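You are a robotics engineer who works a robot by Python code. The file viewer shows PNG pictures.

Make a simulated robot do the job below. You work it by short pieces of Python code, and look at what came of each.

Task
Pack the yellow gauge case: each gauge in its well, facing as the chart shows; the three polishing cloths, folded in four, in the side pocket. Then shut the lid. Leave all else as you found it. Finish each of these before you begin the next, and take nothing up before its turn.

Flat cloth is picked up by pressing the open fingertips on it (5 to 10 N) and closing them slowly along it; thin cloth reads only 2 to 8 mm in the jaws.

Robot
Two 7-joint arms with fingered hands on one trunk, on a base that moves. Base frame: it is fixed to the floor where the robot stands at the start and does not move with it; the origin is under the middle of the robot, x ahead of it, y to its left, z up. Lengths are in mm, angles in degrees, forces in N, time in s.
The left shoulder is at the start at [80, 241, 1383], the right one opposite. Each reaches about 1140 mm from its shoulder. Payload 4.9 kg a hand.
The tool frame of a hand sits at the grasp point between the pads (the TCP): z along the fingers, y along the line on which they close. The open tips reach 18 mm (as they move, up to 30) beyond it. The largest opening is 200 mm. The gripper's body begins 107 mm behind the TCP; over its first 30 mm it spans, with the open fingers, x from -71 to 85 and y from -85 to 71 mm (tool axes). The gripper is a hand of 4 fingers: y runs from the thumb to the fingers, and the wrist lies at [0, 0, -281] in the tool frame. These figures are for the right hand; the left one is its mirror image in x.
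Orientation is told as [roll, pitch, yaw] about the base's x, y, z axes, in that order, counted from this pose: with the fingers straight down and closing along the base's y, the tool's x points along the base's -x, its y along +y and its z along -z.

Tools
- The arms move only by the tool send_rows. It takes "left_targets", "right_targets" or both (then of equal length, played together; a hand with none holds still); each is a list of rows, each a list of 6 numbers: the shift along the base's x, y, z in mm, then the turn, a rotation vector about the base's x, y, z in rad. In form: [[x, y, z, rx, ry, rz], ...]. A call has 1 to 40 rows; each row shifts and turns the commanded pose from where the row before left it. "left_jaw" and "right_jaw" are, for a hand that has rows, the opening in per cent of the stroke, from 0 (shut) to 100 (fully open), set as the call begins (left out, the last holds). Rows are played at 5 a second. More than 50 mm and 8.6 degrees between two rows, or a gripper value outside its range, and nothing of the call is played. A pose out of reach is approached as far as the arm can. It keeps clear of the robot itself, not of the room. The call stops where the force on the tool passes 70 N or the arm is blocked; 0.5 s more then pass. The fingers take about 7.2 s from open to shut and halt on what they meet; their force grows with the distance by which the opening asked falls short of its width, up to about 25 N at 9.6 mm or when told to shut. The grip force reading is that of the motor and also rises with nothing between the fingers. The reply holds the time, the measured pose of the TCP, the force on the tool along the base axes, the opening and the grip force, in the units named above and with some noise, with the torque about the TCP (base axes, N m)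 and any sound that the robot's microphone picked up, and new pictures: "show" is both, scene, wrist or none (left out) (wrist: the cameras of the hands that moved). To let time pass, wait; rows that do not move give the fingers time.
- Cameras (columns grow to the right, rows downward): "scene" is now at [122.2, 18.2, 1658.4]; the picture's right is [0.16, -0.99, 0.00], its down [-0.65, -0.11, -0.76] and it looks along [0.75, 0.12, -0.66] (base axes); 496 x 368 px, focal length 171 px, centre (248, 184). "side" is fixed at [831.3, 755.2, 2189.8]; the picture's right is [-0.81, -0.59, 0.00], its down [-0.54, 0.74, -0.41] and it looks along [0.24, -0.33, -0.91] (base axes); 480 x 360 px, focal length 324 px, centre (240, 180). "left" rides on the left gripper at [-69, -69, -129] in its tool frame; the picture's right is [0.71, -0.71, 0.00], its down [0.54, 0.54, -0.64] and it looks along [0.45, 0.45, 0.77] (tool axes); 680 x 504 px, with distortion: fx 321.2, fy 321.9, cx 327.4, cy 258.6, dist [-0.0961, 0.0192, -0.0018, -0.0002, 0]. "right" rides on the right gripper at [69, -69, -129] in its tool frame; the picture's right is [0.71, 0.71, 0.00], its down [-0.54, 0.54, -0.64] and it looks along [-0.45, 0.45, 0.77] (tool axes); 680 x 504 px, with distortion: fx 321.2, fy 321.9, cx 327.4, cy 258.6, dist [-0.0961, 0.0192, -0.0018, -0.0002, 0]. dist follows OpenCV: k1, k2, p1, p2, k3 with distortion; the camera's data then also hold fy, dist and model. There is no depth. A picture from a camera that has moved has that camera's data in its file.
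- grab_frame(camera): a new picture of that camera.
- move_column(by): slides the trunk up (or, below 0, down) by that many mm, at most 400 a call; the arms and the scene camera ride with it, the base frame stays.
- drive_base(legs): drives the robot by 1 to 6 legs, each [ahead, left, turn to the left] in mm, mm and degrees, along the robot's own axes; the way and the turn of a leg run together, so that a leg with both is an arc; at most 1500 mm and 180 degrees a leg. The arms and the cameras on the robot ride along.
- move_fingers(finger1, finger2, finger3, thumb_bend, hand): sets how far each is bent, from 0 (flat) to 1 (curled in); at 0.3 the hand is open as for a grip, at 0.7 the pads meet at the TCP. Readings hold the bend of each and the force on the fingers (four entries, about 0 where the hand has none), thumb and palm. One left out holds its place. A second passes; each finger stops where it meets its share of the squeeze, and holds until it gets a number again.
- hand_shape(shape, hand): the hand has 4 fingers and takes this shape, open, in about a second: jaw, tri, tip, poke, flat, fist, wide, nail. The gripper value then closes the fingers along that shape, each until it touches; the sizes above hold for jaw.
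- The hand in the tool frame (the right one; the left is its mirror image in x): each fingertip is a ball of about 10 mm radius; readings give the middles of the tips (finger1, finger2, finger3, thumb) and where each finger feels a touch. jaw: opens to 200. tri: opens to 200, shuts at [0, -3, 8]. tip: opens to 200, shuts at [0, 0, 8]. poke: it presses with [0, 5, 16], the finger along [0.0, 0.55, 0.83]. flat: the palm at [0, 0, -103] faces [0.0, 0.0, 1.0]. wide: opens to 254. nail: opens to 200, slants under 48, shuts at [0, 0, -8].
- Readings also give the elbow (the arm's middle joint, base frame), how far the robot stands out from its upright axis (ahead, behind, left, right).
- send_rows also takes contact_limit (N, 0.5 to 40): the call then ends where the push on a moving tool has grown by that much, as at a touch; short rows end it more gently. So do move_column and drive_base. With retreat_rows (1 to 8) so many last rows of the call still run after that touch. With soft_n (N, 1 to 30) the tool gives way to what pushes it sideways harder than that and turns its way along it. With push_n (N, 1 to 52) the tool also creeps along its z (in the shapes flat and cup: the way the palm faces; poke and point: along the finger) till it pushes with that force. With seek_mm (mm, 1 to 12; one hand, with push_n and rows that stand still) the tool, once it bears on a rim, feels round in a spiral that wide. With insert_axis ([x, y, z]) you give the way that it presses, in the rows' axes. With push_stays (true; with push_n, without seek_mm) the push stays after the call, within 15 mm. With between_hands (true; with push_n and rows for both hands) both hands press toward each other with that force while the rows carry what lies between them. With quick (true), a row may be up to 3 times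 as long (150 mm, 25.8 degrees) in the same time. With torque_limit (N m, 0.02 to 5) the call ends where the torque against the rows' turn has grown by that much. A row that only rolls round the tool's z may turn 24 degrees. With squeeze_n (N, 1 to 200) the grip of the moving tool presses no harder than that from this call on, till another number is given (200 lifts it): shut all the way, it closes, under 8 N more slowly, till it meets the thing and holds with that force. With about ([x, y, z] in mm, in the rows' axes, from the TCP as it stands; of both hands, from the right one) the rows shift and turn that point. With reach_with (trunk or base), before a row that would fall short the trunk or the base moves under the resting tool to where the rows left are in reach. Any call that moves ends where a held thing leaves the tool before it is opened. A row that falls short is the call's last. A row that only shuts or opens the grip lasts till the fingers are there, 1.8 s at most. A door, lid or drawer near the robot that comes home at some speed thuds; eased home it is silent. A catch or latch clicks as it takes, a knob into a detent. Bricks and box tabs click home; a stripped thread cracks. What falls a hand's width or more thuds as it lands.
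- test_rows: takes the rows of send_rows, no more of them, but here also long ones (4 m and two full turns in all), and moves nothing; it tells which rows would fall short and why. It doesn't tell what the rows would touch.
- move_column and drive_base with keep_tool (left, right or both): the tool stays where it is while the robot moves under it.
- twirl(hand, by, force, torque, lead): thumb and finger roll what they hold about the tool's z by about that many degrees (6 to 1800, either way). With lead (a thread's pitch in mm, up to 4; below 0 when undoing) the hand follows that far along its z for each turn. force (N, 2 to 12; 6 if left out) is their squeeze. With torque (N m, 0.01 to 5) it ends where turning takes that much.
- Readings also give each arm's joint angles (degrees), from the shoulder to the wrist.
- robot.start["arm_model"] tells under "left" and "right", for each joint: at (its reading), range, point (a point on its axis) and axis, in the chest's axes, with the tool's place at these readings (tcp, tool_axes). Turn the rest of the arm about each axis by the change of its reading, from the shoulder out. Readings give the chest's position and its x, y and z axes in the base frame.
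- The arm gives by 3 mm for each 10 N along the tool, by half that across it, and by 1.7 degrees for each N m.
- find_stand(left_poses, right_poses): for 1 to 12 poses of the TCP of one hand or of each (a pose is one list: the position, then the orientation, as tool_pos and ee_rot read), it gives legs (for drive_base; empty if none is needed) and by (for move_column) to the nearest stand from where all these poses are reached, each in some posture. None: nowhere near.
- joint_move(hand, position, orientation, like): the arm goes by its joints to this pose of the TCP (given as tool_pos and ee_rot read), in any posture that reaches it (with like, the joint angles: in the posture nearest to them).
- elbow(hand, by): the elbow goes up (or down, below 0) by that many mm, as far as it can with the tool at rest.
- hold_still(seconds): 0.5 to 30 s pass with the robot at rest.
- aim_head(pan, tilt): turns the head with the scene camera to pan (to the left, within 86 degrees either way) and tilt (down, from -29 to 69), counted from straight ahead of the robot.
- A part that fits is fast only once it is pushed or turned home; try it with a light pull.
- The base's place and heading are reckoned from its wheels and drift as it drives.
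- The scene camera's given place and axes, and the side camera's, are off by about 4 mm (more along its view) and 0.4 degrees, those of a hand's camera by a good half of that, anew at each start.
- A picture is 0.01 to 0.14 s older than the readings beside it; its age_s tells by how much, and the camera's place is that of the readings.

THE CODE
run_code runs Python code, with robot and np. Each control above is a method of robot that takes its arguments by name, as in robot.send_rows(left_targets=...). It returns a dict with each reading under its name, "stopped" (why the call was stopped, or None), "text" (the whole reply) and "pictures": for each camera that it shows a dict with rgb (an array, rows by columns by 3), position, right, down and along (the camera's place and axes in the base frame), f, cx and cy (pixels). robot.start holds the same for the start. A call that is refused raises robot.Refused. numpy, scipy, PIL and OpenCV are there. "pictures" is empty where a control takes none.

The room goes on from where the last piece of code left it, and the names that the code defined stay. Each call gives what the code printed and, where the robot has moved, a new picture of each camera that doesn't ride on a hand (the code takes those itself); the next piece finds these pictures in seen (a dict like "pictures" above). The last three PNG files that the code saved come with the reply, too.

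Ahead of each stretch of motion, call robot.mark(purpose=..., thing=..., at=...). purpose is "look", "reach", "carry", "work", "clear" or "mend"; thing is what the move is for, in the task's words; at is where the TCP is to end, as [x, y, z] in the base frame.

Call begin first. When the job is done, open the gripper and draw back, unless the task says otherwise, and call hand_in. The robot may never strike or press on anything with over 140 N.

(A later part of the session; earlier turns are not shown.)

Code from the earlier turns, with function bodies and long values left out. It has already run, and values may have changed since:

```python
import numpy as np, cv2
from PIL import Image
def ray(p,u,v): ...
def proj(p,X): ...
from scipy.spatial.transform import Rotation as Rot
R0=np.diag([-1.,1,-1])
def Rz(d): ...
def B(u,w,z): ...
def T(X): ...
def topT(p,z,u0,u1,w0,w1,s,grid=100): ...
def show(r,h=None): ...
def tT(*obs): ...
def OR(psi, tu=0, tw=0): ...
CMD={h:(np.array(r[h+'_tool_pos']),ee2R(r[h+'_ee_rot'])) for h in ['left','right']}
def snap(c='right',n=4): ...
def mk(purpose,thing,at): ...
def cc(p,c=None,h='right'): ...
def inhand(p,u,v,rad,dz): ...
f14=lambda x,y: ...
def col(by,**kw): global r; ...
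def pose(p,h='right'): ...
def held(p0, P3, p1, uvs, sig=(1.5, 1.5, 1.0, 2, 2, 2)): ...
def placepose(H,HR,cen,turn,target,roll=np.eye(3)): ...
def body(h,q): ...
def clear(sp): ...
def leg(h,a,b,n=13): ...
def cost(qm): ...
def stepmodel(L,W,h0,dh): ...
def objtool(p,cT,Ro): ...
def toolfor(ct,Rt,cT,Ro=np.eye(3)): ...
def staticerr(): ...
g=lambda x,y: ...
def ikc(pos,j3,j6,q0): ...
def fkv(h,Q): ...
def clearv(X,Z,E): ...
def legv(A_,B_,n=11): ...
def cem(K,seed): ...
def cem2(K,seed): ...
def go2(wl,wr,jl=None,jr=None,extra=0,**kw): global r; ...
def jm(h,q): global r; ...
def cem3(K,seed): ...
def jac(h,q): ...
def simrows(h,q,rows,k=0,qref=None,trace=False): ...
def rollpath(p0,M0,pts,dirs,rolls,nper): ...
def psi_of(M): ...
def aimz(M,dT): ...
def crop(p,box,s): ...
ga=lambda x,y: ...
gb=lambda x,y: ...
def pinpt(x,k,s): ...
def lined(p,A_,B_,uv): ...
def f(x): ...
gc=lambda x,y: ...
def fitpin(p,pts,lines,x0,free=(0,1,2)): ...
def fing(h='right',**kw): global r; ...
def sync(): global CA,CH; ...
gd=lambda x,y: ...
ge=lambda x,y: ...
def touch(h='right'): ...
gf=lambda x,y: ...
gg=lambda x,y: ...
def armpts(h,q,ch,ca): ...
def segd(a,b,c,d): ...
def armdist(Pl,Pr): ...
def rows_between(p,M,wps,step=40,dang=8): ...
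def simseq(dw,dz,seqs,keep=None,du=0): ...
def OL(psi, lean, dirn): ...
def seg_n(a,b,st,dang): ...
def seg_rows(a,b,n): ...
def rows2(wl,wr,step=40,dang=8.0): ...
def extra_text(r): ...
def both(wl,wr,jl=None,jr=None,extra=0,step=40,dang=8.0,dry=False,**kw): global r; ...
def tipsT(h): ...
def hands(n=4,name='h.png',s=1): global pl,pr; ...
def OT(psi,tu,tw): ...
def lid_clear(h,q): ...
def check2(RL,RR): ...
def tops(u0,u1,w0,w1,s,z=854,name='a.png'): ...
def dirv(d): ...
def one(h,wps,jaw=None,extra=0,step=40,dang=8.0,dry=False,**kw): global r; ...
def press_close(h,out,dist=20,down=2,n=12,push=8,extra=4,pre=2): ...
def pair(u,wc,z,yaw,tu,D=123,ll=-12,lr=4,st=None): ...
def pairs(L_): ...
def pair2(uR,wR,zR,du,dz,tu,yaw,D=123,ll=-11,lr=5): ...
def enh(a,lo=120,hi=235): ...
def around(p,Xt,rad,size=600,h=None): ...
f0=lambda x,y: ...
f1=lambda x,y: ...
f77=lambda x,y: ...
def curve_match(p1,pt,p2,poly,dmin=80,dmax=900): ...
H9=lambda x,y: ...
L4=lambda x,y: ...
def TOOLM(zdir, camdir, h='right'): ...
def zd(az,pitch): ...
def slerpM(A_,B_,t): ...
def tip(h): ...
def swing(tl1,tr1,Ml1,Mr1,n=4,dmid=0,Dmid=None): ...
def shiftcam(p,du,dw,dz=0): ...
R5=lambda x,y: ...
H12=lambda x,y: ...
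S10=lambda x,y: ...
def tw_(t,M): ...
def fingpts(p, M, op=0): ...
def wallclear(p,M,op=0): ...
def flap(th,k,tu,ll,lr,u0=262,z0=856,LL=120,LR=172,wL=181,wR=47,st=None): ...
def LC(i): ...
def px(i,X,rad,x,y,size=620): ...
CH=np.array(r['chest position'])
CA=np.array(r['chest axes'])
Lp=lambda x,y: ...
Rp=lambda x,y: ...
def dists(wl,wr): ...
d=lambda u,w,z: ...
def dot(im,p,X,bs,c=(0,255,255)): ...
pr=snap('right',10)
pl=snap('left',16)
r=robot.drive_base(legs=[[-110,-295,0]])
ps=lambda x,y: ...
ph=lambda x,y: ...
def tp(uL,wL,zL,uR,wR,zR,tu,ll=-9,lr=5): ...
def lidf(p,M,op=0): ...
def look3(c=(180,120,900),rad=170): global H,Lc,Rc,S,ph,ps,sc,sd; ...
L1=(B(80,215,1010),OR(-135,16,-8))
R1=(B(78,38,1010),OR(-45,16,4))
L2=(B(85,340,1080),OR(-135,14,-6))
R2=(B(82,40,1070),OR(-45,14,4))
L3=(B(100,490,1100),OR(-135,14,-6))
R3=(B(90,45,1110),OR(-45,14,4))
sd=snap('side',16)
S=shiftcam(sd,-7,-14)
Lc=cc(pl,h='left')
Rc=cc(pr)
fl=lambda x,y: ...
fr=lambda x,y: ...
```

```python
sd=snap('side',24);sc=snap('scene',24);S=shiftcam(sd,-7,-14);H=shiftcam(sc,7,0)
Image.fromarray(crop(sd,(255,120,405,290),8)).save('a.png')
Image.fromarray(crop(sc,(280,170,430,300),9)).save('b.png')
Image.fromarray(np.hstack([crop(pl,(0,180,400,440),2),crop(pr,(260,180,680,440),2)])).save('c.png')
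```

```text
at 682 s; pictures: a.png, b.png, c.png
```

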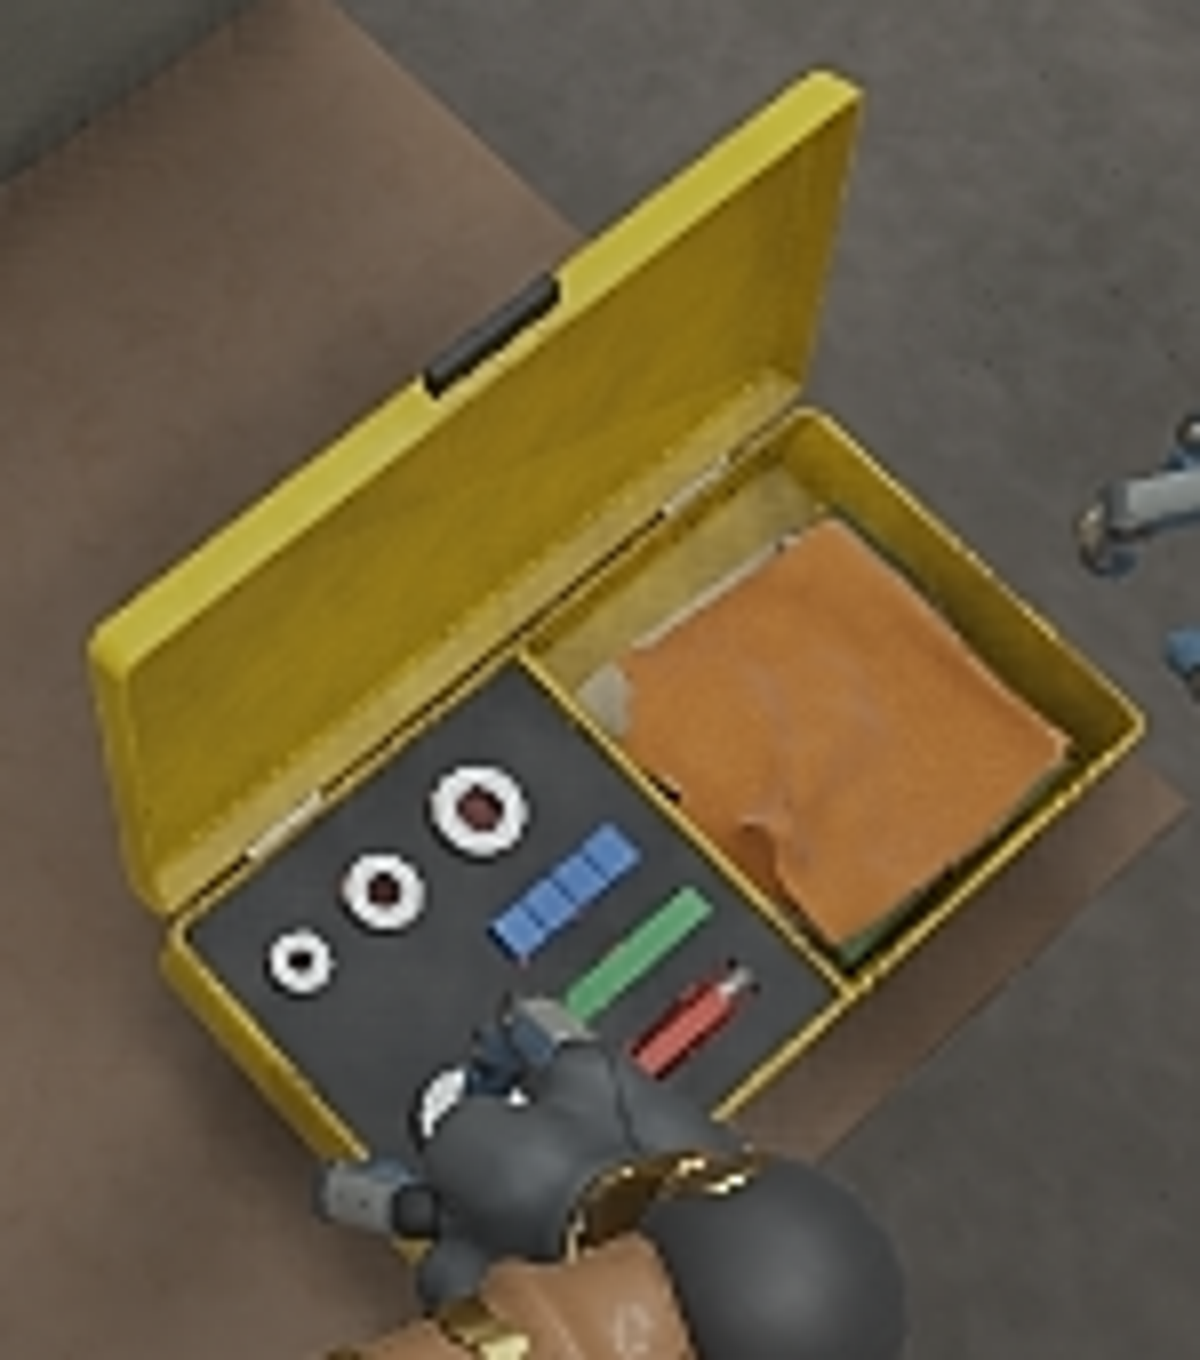

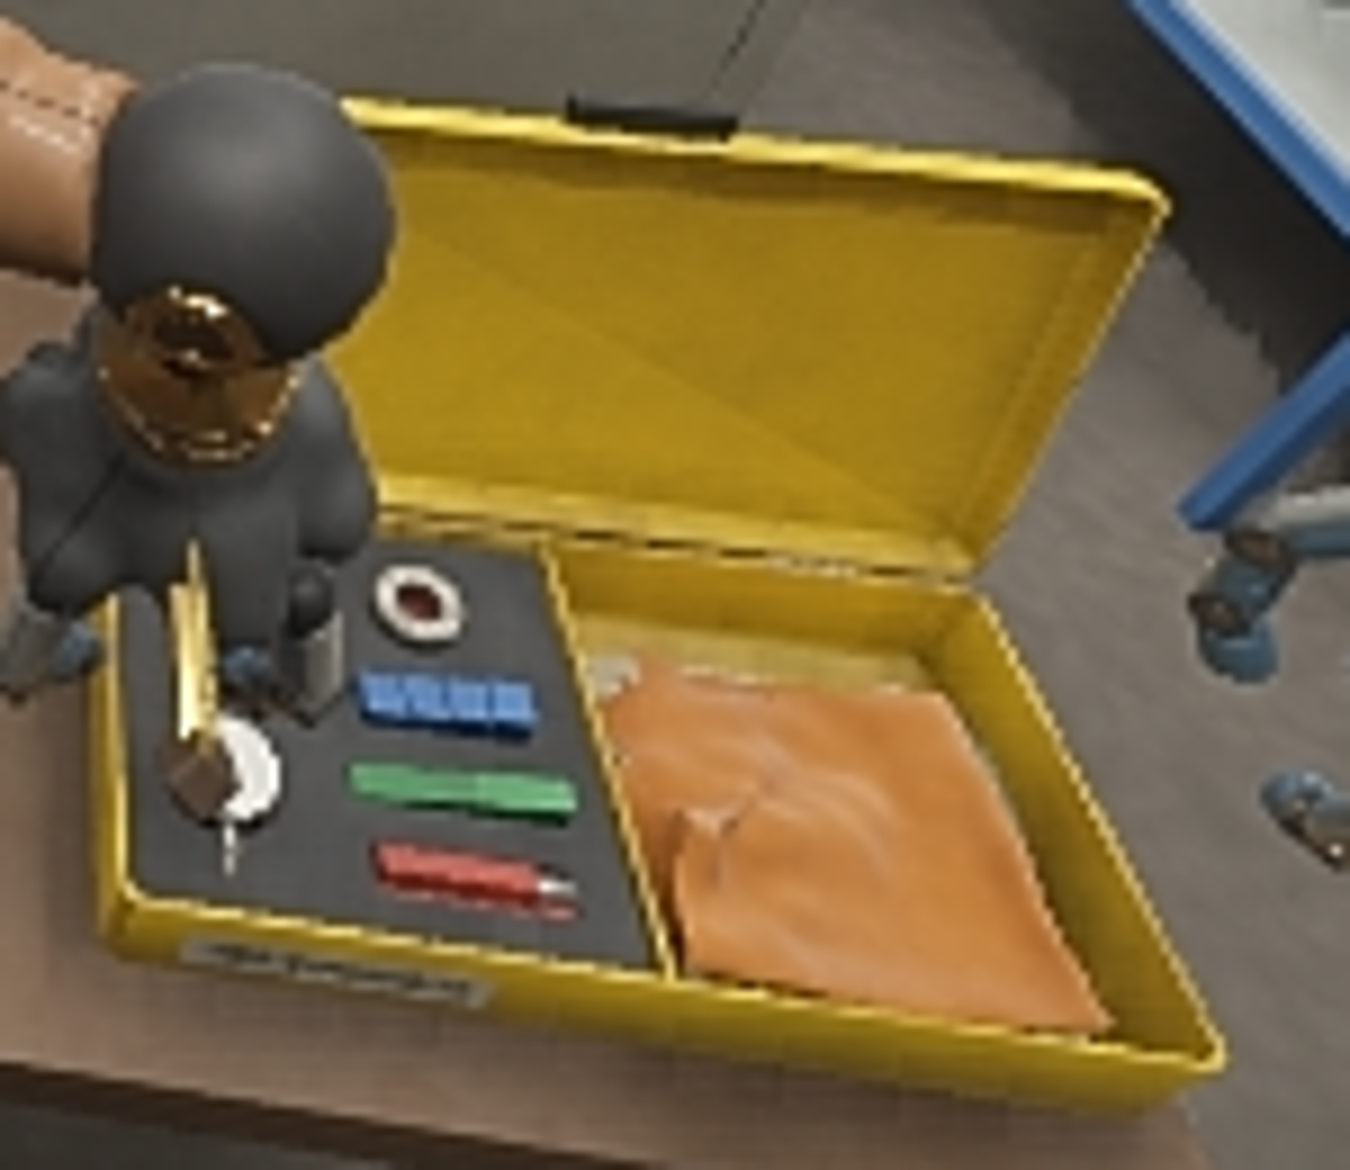

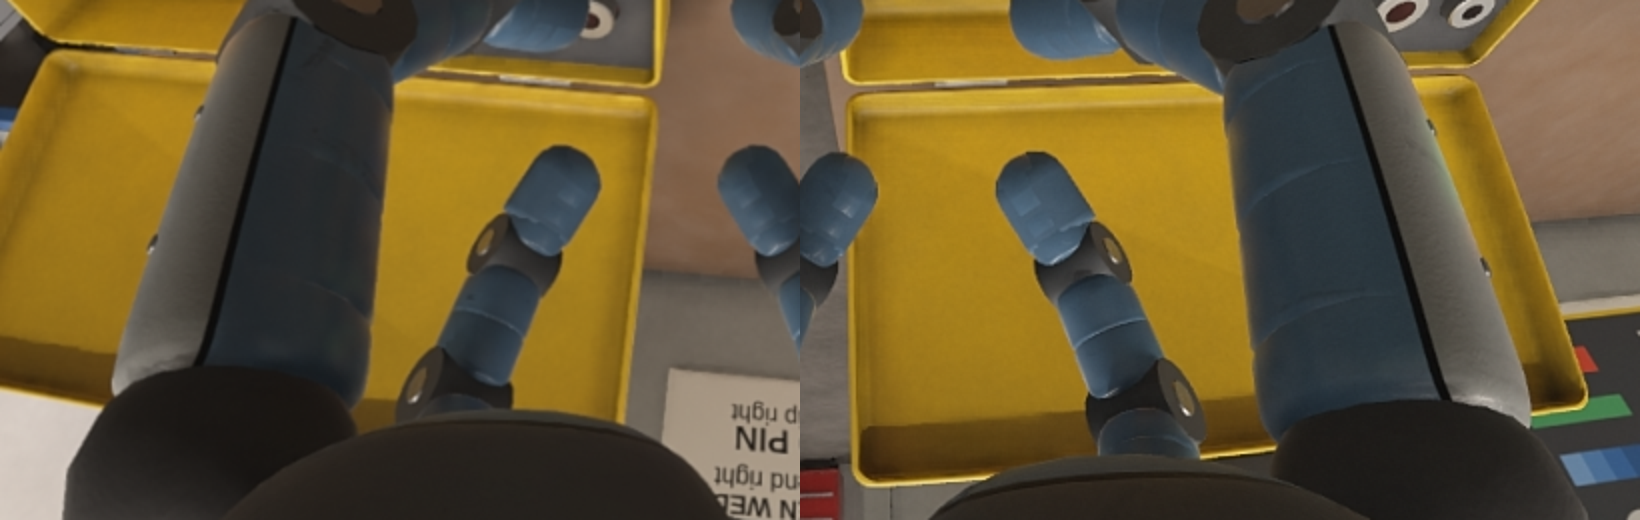

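```python
from scipy.optimize import least_squares
cl=lambda x,y:(x/2-0.5,180+y/2-0.5);cr=lambda x,y:(260+(x-800)/2-0.5,180+y/2-0.5)
cs=lambda x,y:(255+x/8-0.5,120+y/8-0.5);ch=lambda x,y:(280+x/9-0.5,170+y/9-0.5)
# case frame: origin = back-right outer corner at rim; a: toward front (radial when shut), b: +w
def lidpt(P,rad,dep,w,al=None):
    a=np.radians(P['al'] if al is None else al)
    # hinge at (uh,zh); rim plane passes hinge at dep=0
    u=-rad*np.cos(a)+dep*np.sin(a);z=rad*np.sin(a)+dep*np.cos(a)
    y=np.radians(P['yaw']);ww=w-P['W']/2
    return np.array([P['uh']+u*np.cos(y)-ww*np.sin(y),P['wc']+u*np.sin(y)+ww*np.cos(y),P['zh']+z])
def dline(p,uv,A_,B_):
    o,dd=ray(p,*uv);a=B(*A_);e=B(*B_)-a;n=np.cross(dd,e);n/=np.linalg.norm(n);return (a-o)@n
names=['uh','wc','zh','yaw','al','W','R','g','dep']
x0=np.array([286,242,920,0,108,468,243,3,26.])
obs=[]
def add(cam,f,kind,pts):
    for q in pts:obs.append((cam,f(*q),kind))
add('R',cr,'lr',[(846,115),(848,300),(852,465)]);add('R',cr,'lt',[(885,488),(945,486),(1230,456),(1560,413)]);add('R',cr,'ll',[(1482,95),(1535,240),(1587,390)]);add('R',cr,'lh',[(875,92),(1150,84),(1450,76)])
add('L',cl,'ll',[(658,115),(642,280),(626,415)]);add('L',cl,'lt',[(5,387),(95,403)]);add('L',cl,'lr',[(42,66),(3,140)]);add('L',cl,'lh',[(70,50),(200,63),(450,82),(630,94)])
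add('R',cr,'cb',[(870,86),(1140,78),(1440,70)]);add('L',cl,'cb',[(70,43),(200,56),(440,75),(630,88)])
add('R',fr,'cf',[(790,48),(1200,52),(1740,72)]);add('R',fr,'cr',[(722,130),(745,330),(775,620),(802,840)])
add('L',fl,'cf',[(20,52),(400,47),(700,40)])
ident=lambda x,y:(x,y)
add('L',ident,'cl',[(333,30),(332,110),(331,205)])
add('S',cs,'lt',[(150,660),(400,450),(600,290),(845,105)]);add('S',cs,'lto',[(115,618),(400,395),(600,238),(805,76)])
add('S',cs,'ll',[(128,700),(147,810),(163,895)]);add('S',cs,'llo',[(92,680),(112,780),(133,880)]);add('S',cs,'lr',[(860,115),(835,250),(808,375)])
add('S',cs,'cf',[(735,1113),(900,966),(1130,745)]);add('S',cs,'cr',[(830,415),(1000,575),(1135,700)]);add('S',cs,'cl',[(175,950),(260,1050),(350,1155)])
def segs(P):
    W_,R_,g,dep=P['W'],P['R'],P['g'],P['dep'];f=lambda *a,**k:lidpt(P,*a,**k)
    return dict(lr=(f(g,0,0),f(R_,0,0)),ll=(f(g,0,W_),f(R_,0,W_)),lt=(f(R_,0,0),f(R_,0,W_)),lh=(f(g,0,0),f(g,0,W_)),lto=(f(R_,dep,0),f(R_,dep,W_)),llo=(f(g,dep,W_),f(R_,dep,W_)),lro=(f(g,dep,0),f(R_,dep,0)),
      cb=(f(g,0,0,0),f(g,0,W_,0)),cf=(f(R_,0,0,0),f(R_,0,W_,0)),cr=(f(g,0,0,0),f(R_,0,0,0)),cl=(f(g,0,W_,0),f(R_,0,W_,0)))
def res(x):
    P=dict(zip(names,x));sg=segs(P);S_=shiftcam(sd,x[9],x[10]);cams={'R':Rc,'L':Lc,'S':S_}
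    return np.array([dline(cams[c],uv,*sg[k])*(0.6 if c=='S' else 1) for c,uv,k in obs]+[(P['zh']-920)*0.5])
sol=least_squares(res,np.r_[x0,-7,-14]);P=dict(zip(names,sol.x));print({k:round(v,1) for k,v in P.items()},sol.x[9:].round(1));print(sol.fun.round(1))
S=shiftcam(sd,*sol.x[9:])
def over(p,box,s,lines):
    im=crop(p,box,s).copy()
    for a,b in lines:
        q=np.array([proj(p,B(*(a+(b-a)*t))) for t in np.linspace(0,1,12)]);q=((q+0.5-np.array(box[:2]))*s).astype(np.int32)
        cv2.polylines(im,[q],False,(0,255,255),1)
    return im
Image.fromarray(over(S,(255,120,405,290),6,segs(P).values())).save('a.png')
Image.fromarray(over(H,(280,170,430,300),7,segs(P).values())).save('b.png')
Image.fromarray(np.hstack([over(Lc,(0,0,400,440),2,segs(P).values()),over(Rc,(240,0,680,440),2,segs(P).values())])).save('c.png')
```

```text
{'uh': np.float64(288.3), 'wc': np.float64(238.0), 'zh': np.float64(918.5), 'yaw': np.float64(-0.7), 'al': np.float64(105.1), 'W': np.float64(471.8), 'R': np.float64(243.1), 'g': np.float64(2.9), 'dep': np.float64(22.5)} [ -2.9 -17.2]
[-0.3 -1.  -0.9 -1.8 -2.9 -1.4 -2.2  0.6  0.2  0.   0.6 -0.6 -1.2 -0.7
  0.8  0.3  4.9  5.3  1.5 -0.6  1.4 -1.1 -1.1  0.6  0.1 -0.8 -1.   2.1
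 -0.7 -1.4 -0.   1.1  0.8  1.9 -0.9 -0.9  0.4  0.8 -0.5 -0.7 -0.7  0.3
  0.1 -0.5  2.4 -0.4 -1.2  0.3  0.3 -0.1 -0.5 -1.2 -1.6 -1.6 -2.  -0.5
 -0.7 -1.3  1.5  1.   1.7  0.1  0.9 -1.2  0.   0.   0.5 -1.3 -1.7 -1.8
 -0.7]
at 682 s; pictures: a.png, b.png, c.png
```

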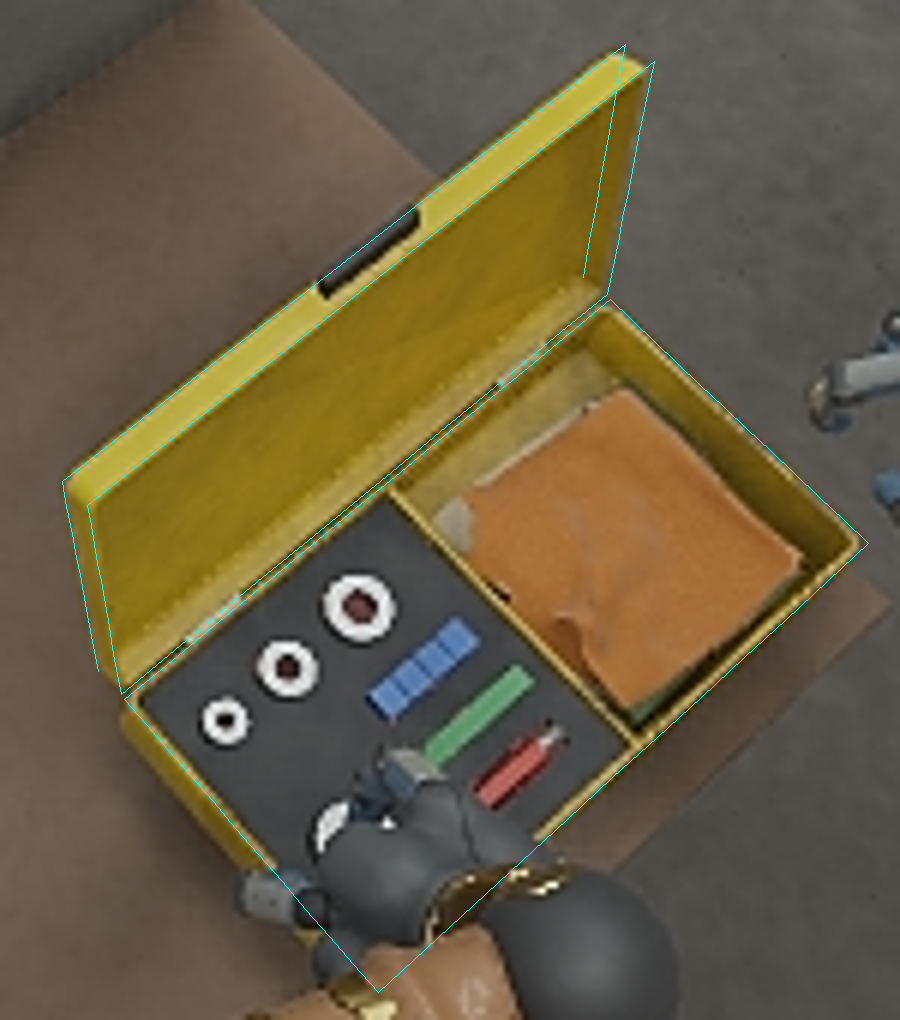

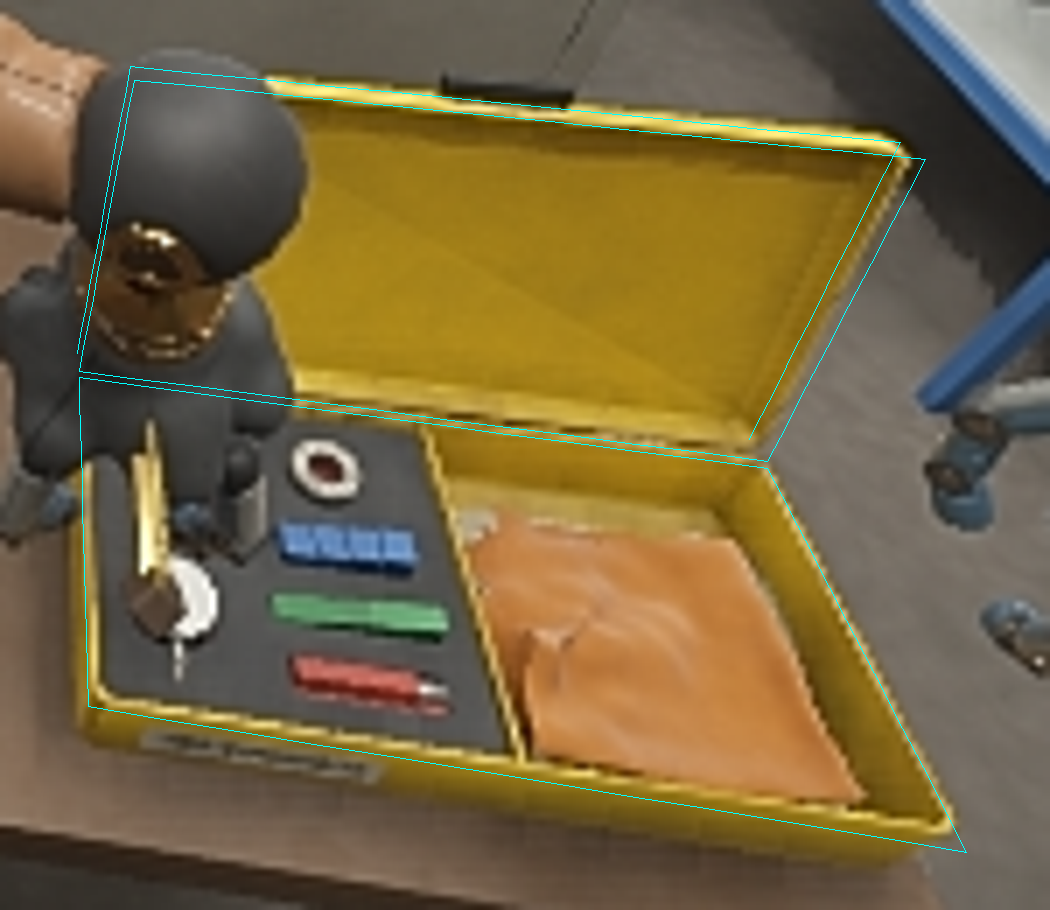

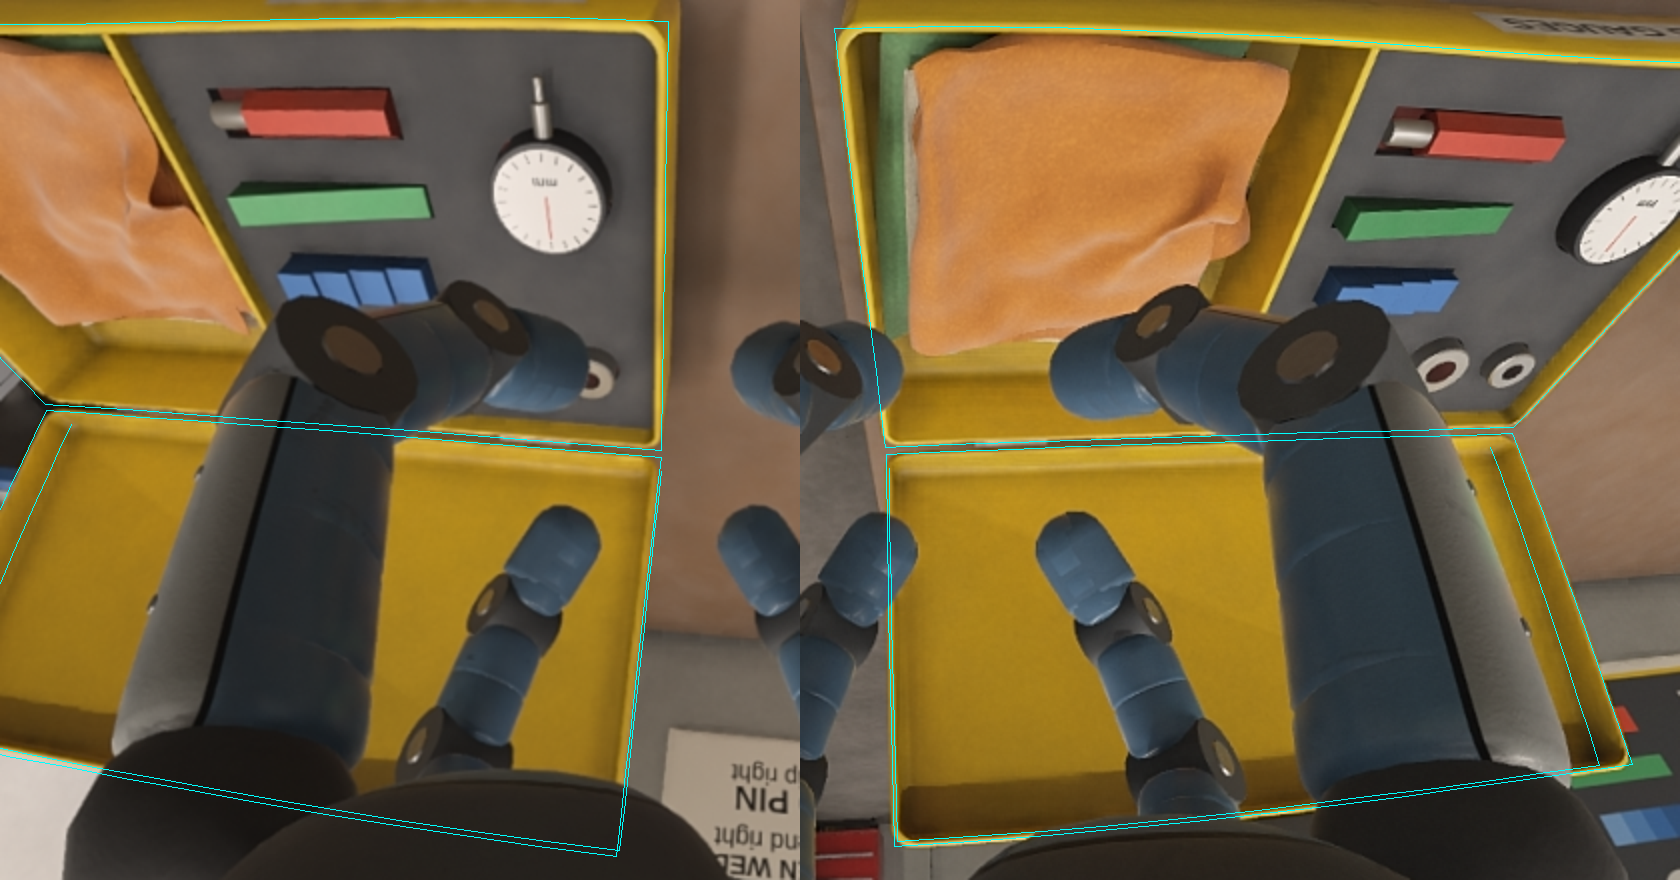

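```python
def tolid(X,al=None):
    a=np.radians(P['al'] if al is None else al);y=np.radians(P['yaw']);du=X[0]-P['uh'];dw=X[1]-P['wc'];z=X[2]-P['zh']
    u=du*np.cos(y)+dw*np.sin(y);w=-du*np.sin(y)+dw*np.cos(y)
    return np.array([-u*np.cos(a)+z*np.sin(a),u*np.sin(a)+z*np.cos(a),w])
def onrad(p,uv,rad):
    o,dd=ray(p,*uv);a=tolid(T(o));b=tolid(T(o+dd*100));t=(rad-a[0])/(b[0]-a[0]);return (a+(b-a)*t).round(1)
for nm,p,q in [('S near',S,cs(432,398)),('S near',S,cs(561,299)),('S far',S,cs(420,372)),('S far',S,cs(548,272)),('H near',H,ch(568,123)),('H near',H,ch(735,139)),('H far',H,ch(570,96)),('H far',H,ch(740,116)),('H lidfar',H,ch(900,153)),('H lidnear',H,ch(900,172))]:
    print(nm,[onrad(p,q,rr) for rr in (243,253,259,265)])
Image.fromarray(np.hstack([crop(sd,(298,145,335,178),20),crop(sc,(335,168,372,201),20)])).save('a.png')
```

```text
S near [array([243. ,  11.5,  39.5]), array([253. ,   6.1,  44.9]), array([259. ,   2.9,  48.2]), array([265. ,  -0.3,  51.5])]
S near [array([243. ,  10.9, -40.9]), array([253. ,   5.5, -34.7]), array([259. ,   2.3, -30.9]), array([265. ,  -0.9, -27.1])]
S far [array([243. ,  25.7,  32.8]), array([253. ,  20.2,  38.3]), array([259. ,  16.9,  41.6]), array([265. ,  13.5,  44.9])]
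S far [array([243. ,  26.1, -48.5]), array([253. ,  20.5, -42.2]), array([259. ,  17.2, -38.3]), array([265. ,  13.9, -34.5])]
H near [array([243. ,  25.6,  35.5]), array([253. ,   1.6,  45.8]), array([259. , -12.7,  52. ]), array([265. , -27.1,  58.1])]
H near [array([243. ,  26.2, -44.6]), array([253. ,   2.2, -31.9]), array([259. , -12.1, -24.2]), array([265. , -26.5, -16.6])]
H far [array([243. ,  62.9,  22.7]), array([253. ,  37.8,  33.4]), array([259. ,  22.7,  39.8]), array([265. ,   7.7,  46.1])]
H far [array([243. ,  57.9, -59.8]), array([253. ,  32.9, -46.6]), array([259. ,  18. , -38.7]), array([265. ,   3. , -30.7])]
H lidfar [array([ 243. ,   29.2, -123.1]), array([ 253. ,    5.1, -107.9]), array([259. ,  -9.3, -98.8]), array([265. , -23.8, -89.7])]
H lidnear [array([ 243. ,    5.2, -111.4]), array([253. , -18.1, -96.6]), array([259. , -32.1, -87.7]), array([265. , -46.1, -78.8])]
at 682 s; pictures: a.png
```

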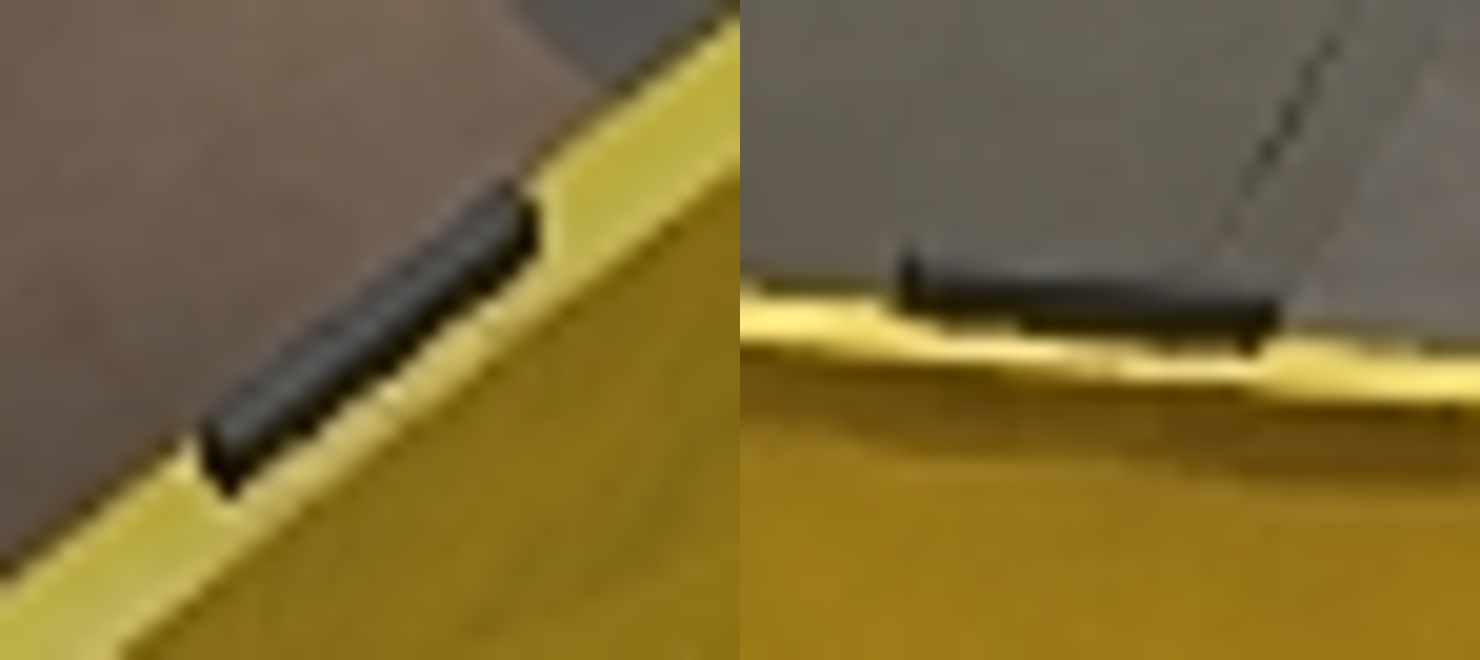

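```python
DF=44.
def fork(phi,rho,e,back=0.):
    a=np.radians(phi);ee=np.radians(e)
    N=np.array([P['uh']-rho*np.cos(a),P['wc']+rho*np.cos(a)*np.radians(-P['yaw']),P['zh']+rho*np.sin(a)])
    n=np.array([np.sin(ee),0,np.cos(ee)]);z=np.array([np.cos(ee),0,-np.sin(ee)])
    return (B(*(N+n*DF/2-z*(8+back))),OR(-45,90-e,0))
ARC=[(101.5,246.9,93),(94,251.5,91.5),(86.4,256,90),(78,256,83.5),(70,255.5,77),(60,255.5,70),(50,255.5,63),(40,255.5,56),(30,255.5,49),(22,255.5,43),(15,255.5,38),(9,255.5,34),(4,255.5,31),(0.2,255.5,28)]
for a in ARC:
    p,M=fork(*a);print(a,T(p).round(1),T(p+M[:,2]*100).round(1)-T(p).round(1))
pre=fork(102.3,247,93,55)
Ra=(B(190,130,1205),OR(-45,9,2));Rb=(B(300,215,1235),OR(-45,2,0))
La=(B(60,600,1120),OR(-135,14,-4));Lb=(B(30,720,1130),OR(-135,14,-2));Lz=(B(20,780,1130),OR(-135,14,0))
both([La,Lb,Lz],[Ra,Rb,pre],dry=True,step=40)
print(T(pre[0]))
```

```text
(101.5, 246.9, 93) [ 359.9  237.3 1167.3] [ -5.2   0.  -99.9]
(94, 251.5, 91.5) [ 328.1  237.8 1176.8] [ -2.6   0.  -99.9]
(86.4, 256, 90) [ 294.3  238.2 1182. ] [   0.    0. -100.]
(78, 256, 83.5) [ 256.1  238.7 1179.4] [ 11.3   0.  -99.4]
(70, 255.5, 77) [ 220.6  239.1 1171.3] [ 22.5   0.  -97.4]
(60, 255.5, 70) [ 178.5  239.6 1154.8] [ 34.2   0.  -94. ]
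(50, 255.5, 63) [ 140.1  240.1 1131.3] [ 45.4   0.  -89.1]
(40, 255.5, 56) [ 106.4  240.5 1101.7] [ 55.9   0.  -82.9]
(30, 255.5, 49) [  78.4  240.8 1066.7] [ 65.6   0.  -75.4]
(22, 255.5, 43) [  60.6  241.  1035.8] [ 73.1   0.  -68.2]
(15, 255.5, 38) [  48.8  241.1 1006.9] [ 78.8   0.  -61.6]
(9, 255.5, 34) [ 41.6 241.2 981.2] [ 82.9   0.  -55.9]
(4, 255.5, 31) [ 37.9 241.3 959.3] [ 85.7   0.  -51.5]
(0.2, 255.5, 28) [ 36.1 241.3 942.6] [ 88.3   0.  -47. ]
rows 11 min d 394 end L [ 59.  89. -85. 154.  80. -94.  50.] R [ 46. 101. -88.  77. 101. -97. -14.] J4 range 128.0 154.0 77.0 123.0
lid L [210, 223, 237, 251, 267, 286, 307, 329, 352, 373, 394]
lid R [196, 182, 168, 155, 146, 127, 110, 97, 89, 72, 61]
['left hand would fall short: row 8, 9, 10, 11 (row 8: joint 4 at its end (1 is at the shoulder); short by 7.0 mm and 0.0 degrees; the last pose is in reach with the trunk moved by -150.0 mm; with reach_with the robot looks for a place from which the rows are in reach)']
[ 366.21061157  237.3018626  1221.59977069]
at 682 s; pictures: scene, side
```

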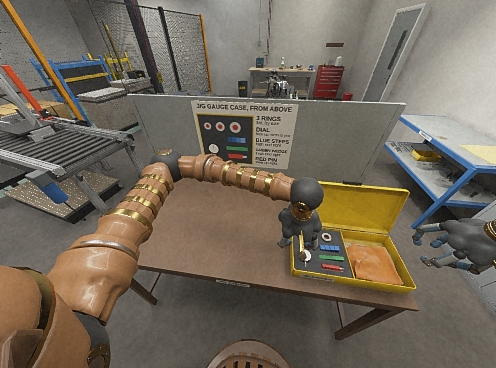

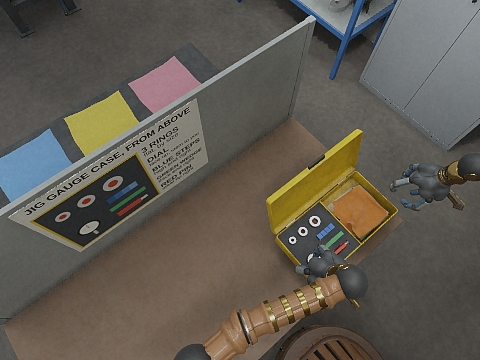

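```python
La=(B(105,600,1100),OR(-135,12,-4));Lb=(B(110,700,1090),OR(-135,10,-2));Lz=(B(110,780,1080),OR(-135,8,0))
both([La,Lb,Lz],[Ra,Rb,pre],dry=True,step=40)
AW=[fork(*a) for a in ARC]
both([La,Lb,Lz]+[Lz]*len(AW),[Ra,Rb,pre]+AW,dry=True,step=48)
RL,RR=rows2([La,Lb,Lz]+[Lz]*len(AW),[Ra,Rb,pre]+AW,48,8)
print(simrows('right',r['right_joint angles'],RR,trace=True).round(0) if hasattr(simrows('right',r['right_joint angles'],RR,trace=True),'round') else '')
```

```text
rows 12 min d 403 end L [ 56.  87. -93. 137.  78. -89.  37.] R [ 46. 100. -88.  77. 101. -97. -14.] J4 range 126.0 137.0 77.0 123.0
lid L [200, 203, 207, 213, 220, 230, 240, 253, 267, 283, 301, 319]
lid R [196, 182, 168, 155, 146, 127, 110, 97, 89, 77, 67, 61]
['every row is in reach']
rows 24 min d 406 end L [ 56.  87. -93. 137.  78. -89.  37.] R [ 132.   65. -150.  144.  -23.  -35.   14.] J4 range 127.0 137.0 77.0 156.0
lid L [201, 205, 211, 220, 233, 249, 267, 292, 319, 319, 319, 319, 319, 319, 319, 319, 319, 319, 319, 319, 319, 319, 319, 319]
lid R [192, 175, 158, 146, 121, 101, 89, 72, 61, 34, 7, 23, 46, 75, 106, 145, 179, 208, 229, 239, 244, 246, 245, 244]
['right hand would fall short: row 18, 19, 20, 21, 22, 23, 24 (row 18: joint 4 at its end (1 is at the shoulder); short by 20.0 mm and 3.0 degrees; another posture of the arm reaches the last pose; with reach_with the robot looks for a place from which the rows are in reach)']
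[[  96.   89.  -86.  123.   89.  -81.  -19.]
 [  91.   92.  -84.  121.   91.  -83.  -16.]
 [  86.   94.  -82.  118.   94.  -84.  -13.]
 [  81.   97.  -81.  115.   96.  -86.  -11.]
 [  73.   98.  -82.  109.   98.  -88.   -9.]
 [  66.  100.  -83.  102.   99.  -90.   -8.]
 [  58.  101.  -84.   95.  100.  -93.   -8.]
 [  52.  101.  -86.   87.  101.  -95.  -11.]
 [  46.  101.  -88.   77.  101.  -97.  -14.]
 [  47.   99.  -89.   79.  100.  -95.  -13.]
 [  47.   97.  -90.   80.   98.  -93.  -13.]
 [  52.   98.  -89.   89.   99.  -92.   -9.]
 [  57.   99.  -88.   97.   98.  -91.   -5.]
 [  64.   98.  -86.  109.   94.  -86.    0.]
 [  70.   97.  -86.  121.   88.  -81.    6.]
 [  78.   95.  -87.  132.   79.  -77.   11.]
 [  84.   92.  -91.  143.   67.  -74.   16.]
 [  91.   87.  -99.  151.   50.  -72.   19.]
 [ 100.   81. -111.  155.   31.  -69.   18.]
 [ 108.   76. -123.  156.   14.  -63.   16.]
 [ 116.   72. -134.  154.    0.  -55.   14.]
 [ 123.   69. -142.  151.  -10.  -47.   13.]
 [ 127.   67. -146.  147.  -17.  -41.   13.]
 [ 132.   65. -150.  144.  -23.  -35.   14.]]
at 682 s; pictures: scene, side
```

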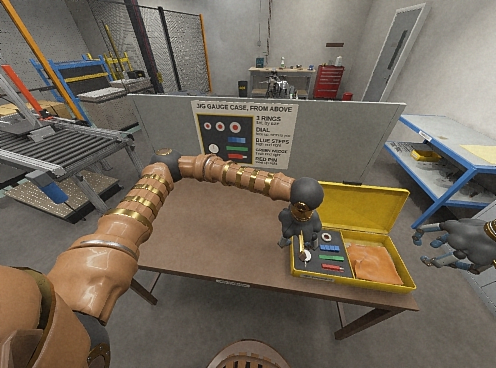

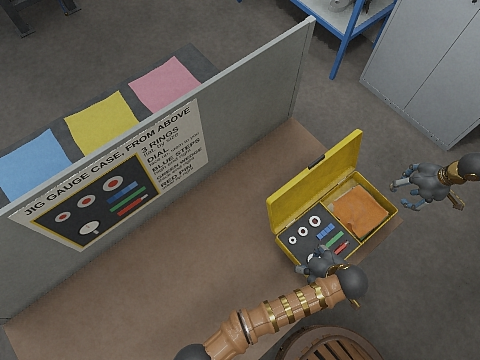

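```python
def pose6(p,M):
    e=Rot.from_matrix(M@R0.T).as_euler('xyz',degrees=True);return [*map(float,p),*map(float,e)]
print(pose6(*CMD['right']),r['right_ee_rot'])
print(robot.find_stand(right_poses=[pose6(*x) for x in [pre]+AW[0:1]+AW[2::2]+AW[-1:]])['text'][:600])
CH0=CH.copy();print(T(CH),[T(x) for x in [CH]],armpts('right',r['right_joint angles'],CH,CA).round())
for du,dw,dz in [(0,0,0),(0,0,120),(0,0,200),(-120,0,0),(-180,0,0),(-120,0,100),(-150,-100,0)]:
    CH=CH0+d(du,dw,dz);off=d(du,dw,dz);sv=dict(CMD)
    CMD['right']=(CMD['right'][0]+off,CMD['right'][1]);CMD['left']=(CMD['left'][0]+off,CMD['left'][1])
    RL,RR=rows2([Lz]*(3+len(AW)),[Ra,Rb,pre]+AW,48,8)
    q=simrows('right',r['right_joint angles'],RR,trace=True);print((du,dw,dz),'min',q.min(0).round(),'max',q.max(0).round(),'end',q[-1].round())
    CMD.update(sv)
CH=CH0
```

```text
[603.3635294239953, 26.20415240595147, 1110.0, 12.7922904988835, -7.0127020459014275, -60.18709330201509] [12.9, -7.2, -60.1]
legs: [[75.0, 0.0, 0.0]]
by: 200.0
[-400.53374473  600.14599835 1387.9       ] [array([-400.53374473,  600.14599835, 1387.9       ])] [[-330.  355. 1387.]
 [-383.  -91. 1362.]
 [  15.   24. 1388.]
 [  60.   37. 1213.]]
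(0, 0, 0) min [  46.   65. -150.   77.  -23.  -97.  -21.] max [132. 101. -81. 156. 101. -35.  19.] end [ 132.   65. -150.  144.  -23.  -35.   14.]
(0, 0, 120) min [  47.   57. -156.   80.  -37.  -91.  -21.] max [137.  92. -88. 146.  93. -24.  21.] end [ 137.   57. -156.  127.  -37.  -24.   21.]
(0, 0, 200) min [  47.   50. -158.   78.  -46.  -88.  -21.] max [143.  86. -89. 138.  87. -14.  24.] end [ 143.   50. -158.  115.  -46.  -14.   24.]
(-120, 0, 0) min [  26.   61. -134.   37.  -16.  -99.  -34.] max [108. 100. -84. 143.  97. -45.  21.] end [ 108.   61. -134.  136.  -16.  -45.   21.]
(-180, 0, 0) min [   12. -3179.   -91.    10.    88. -4650.  -153.] max [7907.   99. 6300. 3075. 6734.  -80.  884.] end [ 7906. -3142.  5912.  3010.  6655. -4587.   -17.]
(-120, 0, 100) min [  28.   53. -141.   42.  -26.  -93.  -31.] max [113.  93. -88. 135.  93. -36.  24.] end [ 113.   53. -141.  123.  -26.  -36.   24.]
(-150, -100, 0) min [   9.   68. -136.   17.  -23. -100.  -37.] max [ 96. 100. -84. 141.  96. -69.  47.] end [  77.   68. -136.  135.  -23.  -69.   47.]
at 682 s; pictures: scene, side
```

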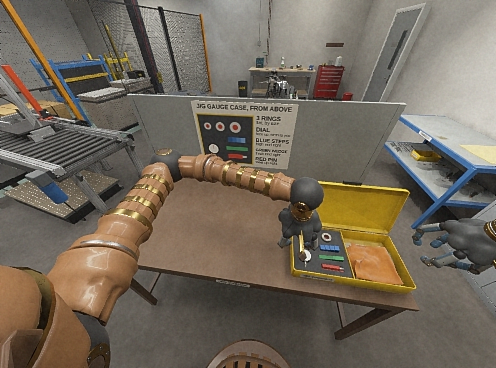

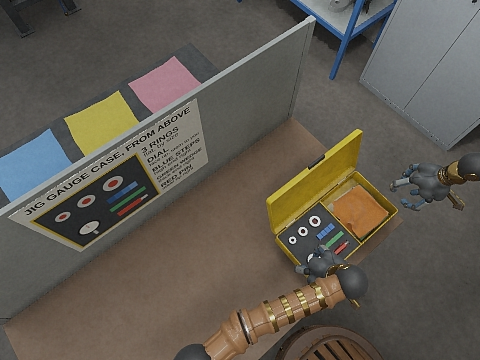

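```python
mk('reach','lid of the gauge case',CMD['right'][0]+[0,0,200])
r=robot.move_column(by=200);show(r);sync()
CMD['right']=(CMD['right'][0],OR(-45,14,4));CMD['left']=(CMD['left'][0],OR(-135,14,-6))
print(T(CH))
Ra=(B(190,130,1285),OR(-45,9,2));Rb=(B(300,215,1250),OR(-45,2,0))
La=(B(105,600,1270),OR(-135,12,-4));Lb=(B(110,700,1230),OR(-135,10,-2));Lz=(B(110,780,1200),OR(-135,8,0))
both([La,Lb,Lz]+[Lz]*len(AW),[Ra,Rb,pre]+AW,dry=True,step=48)
```

```text
t 685.0 stopped None
left T [  99.2  489.9 1300.2] rot [14.2, 5.4, -148.5] F [0.3, 0.8, -1.0] open 56.3 grip 0.1 q [17.0, 86.4, -89.2, 124.6, 72.2, -91.1, 62.9]
right T [  89.6   45.9 1310. ] rot [12.9, -7.1, -60.2] F [-0.5, -0.4, -1.6] open 57.3 grip 0.1 q [101.3, 87.4, -88.1, 124.0, 87.1, -78.3, -23.0]
[-401.25102037  598.51642304 1582.7       ]
rows 23 min d 412 end L [  56.   84. -104.  135.   68.  -83.   37.] R [ 142.   50. -158.  115.  -47.  -15.   27.] J4 range 127.0 135.0 78.0 138.0
lid L [272, 272, 275, 280, 288, 300, 319, 341, 341, 341, 341, 341, 341, 341, 341, 341, 341, 341, 341, 341, 341, 341, 341]
lid R [256, 224, 194, 159, 127, 98, 74, 56, 29, 2, 19, 42, 72, 104, 143, 178, 207, 227, 237, 243, 245, 244, 244]
['right hand would fall short: row 20, 21, 22, 23 (row 20: joint 1, 3 at its end (1 is at the shoulder); short by 25.0 mm and 4.0 degrees; another posture of the arm reaches the last pose; with reach_with the robot looks for a place from which the rows are in reach)']
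at 685 s; pictures: scene, side
```

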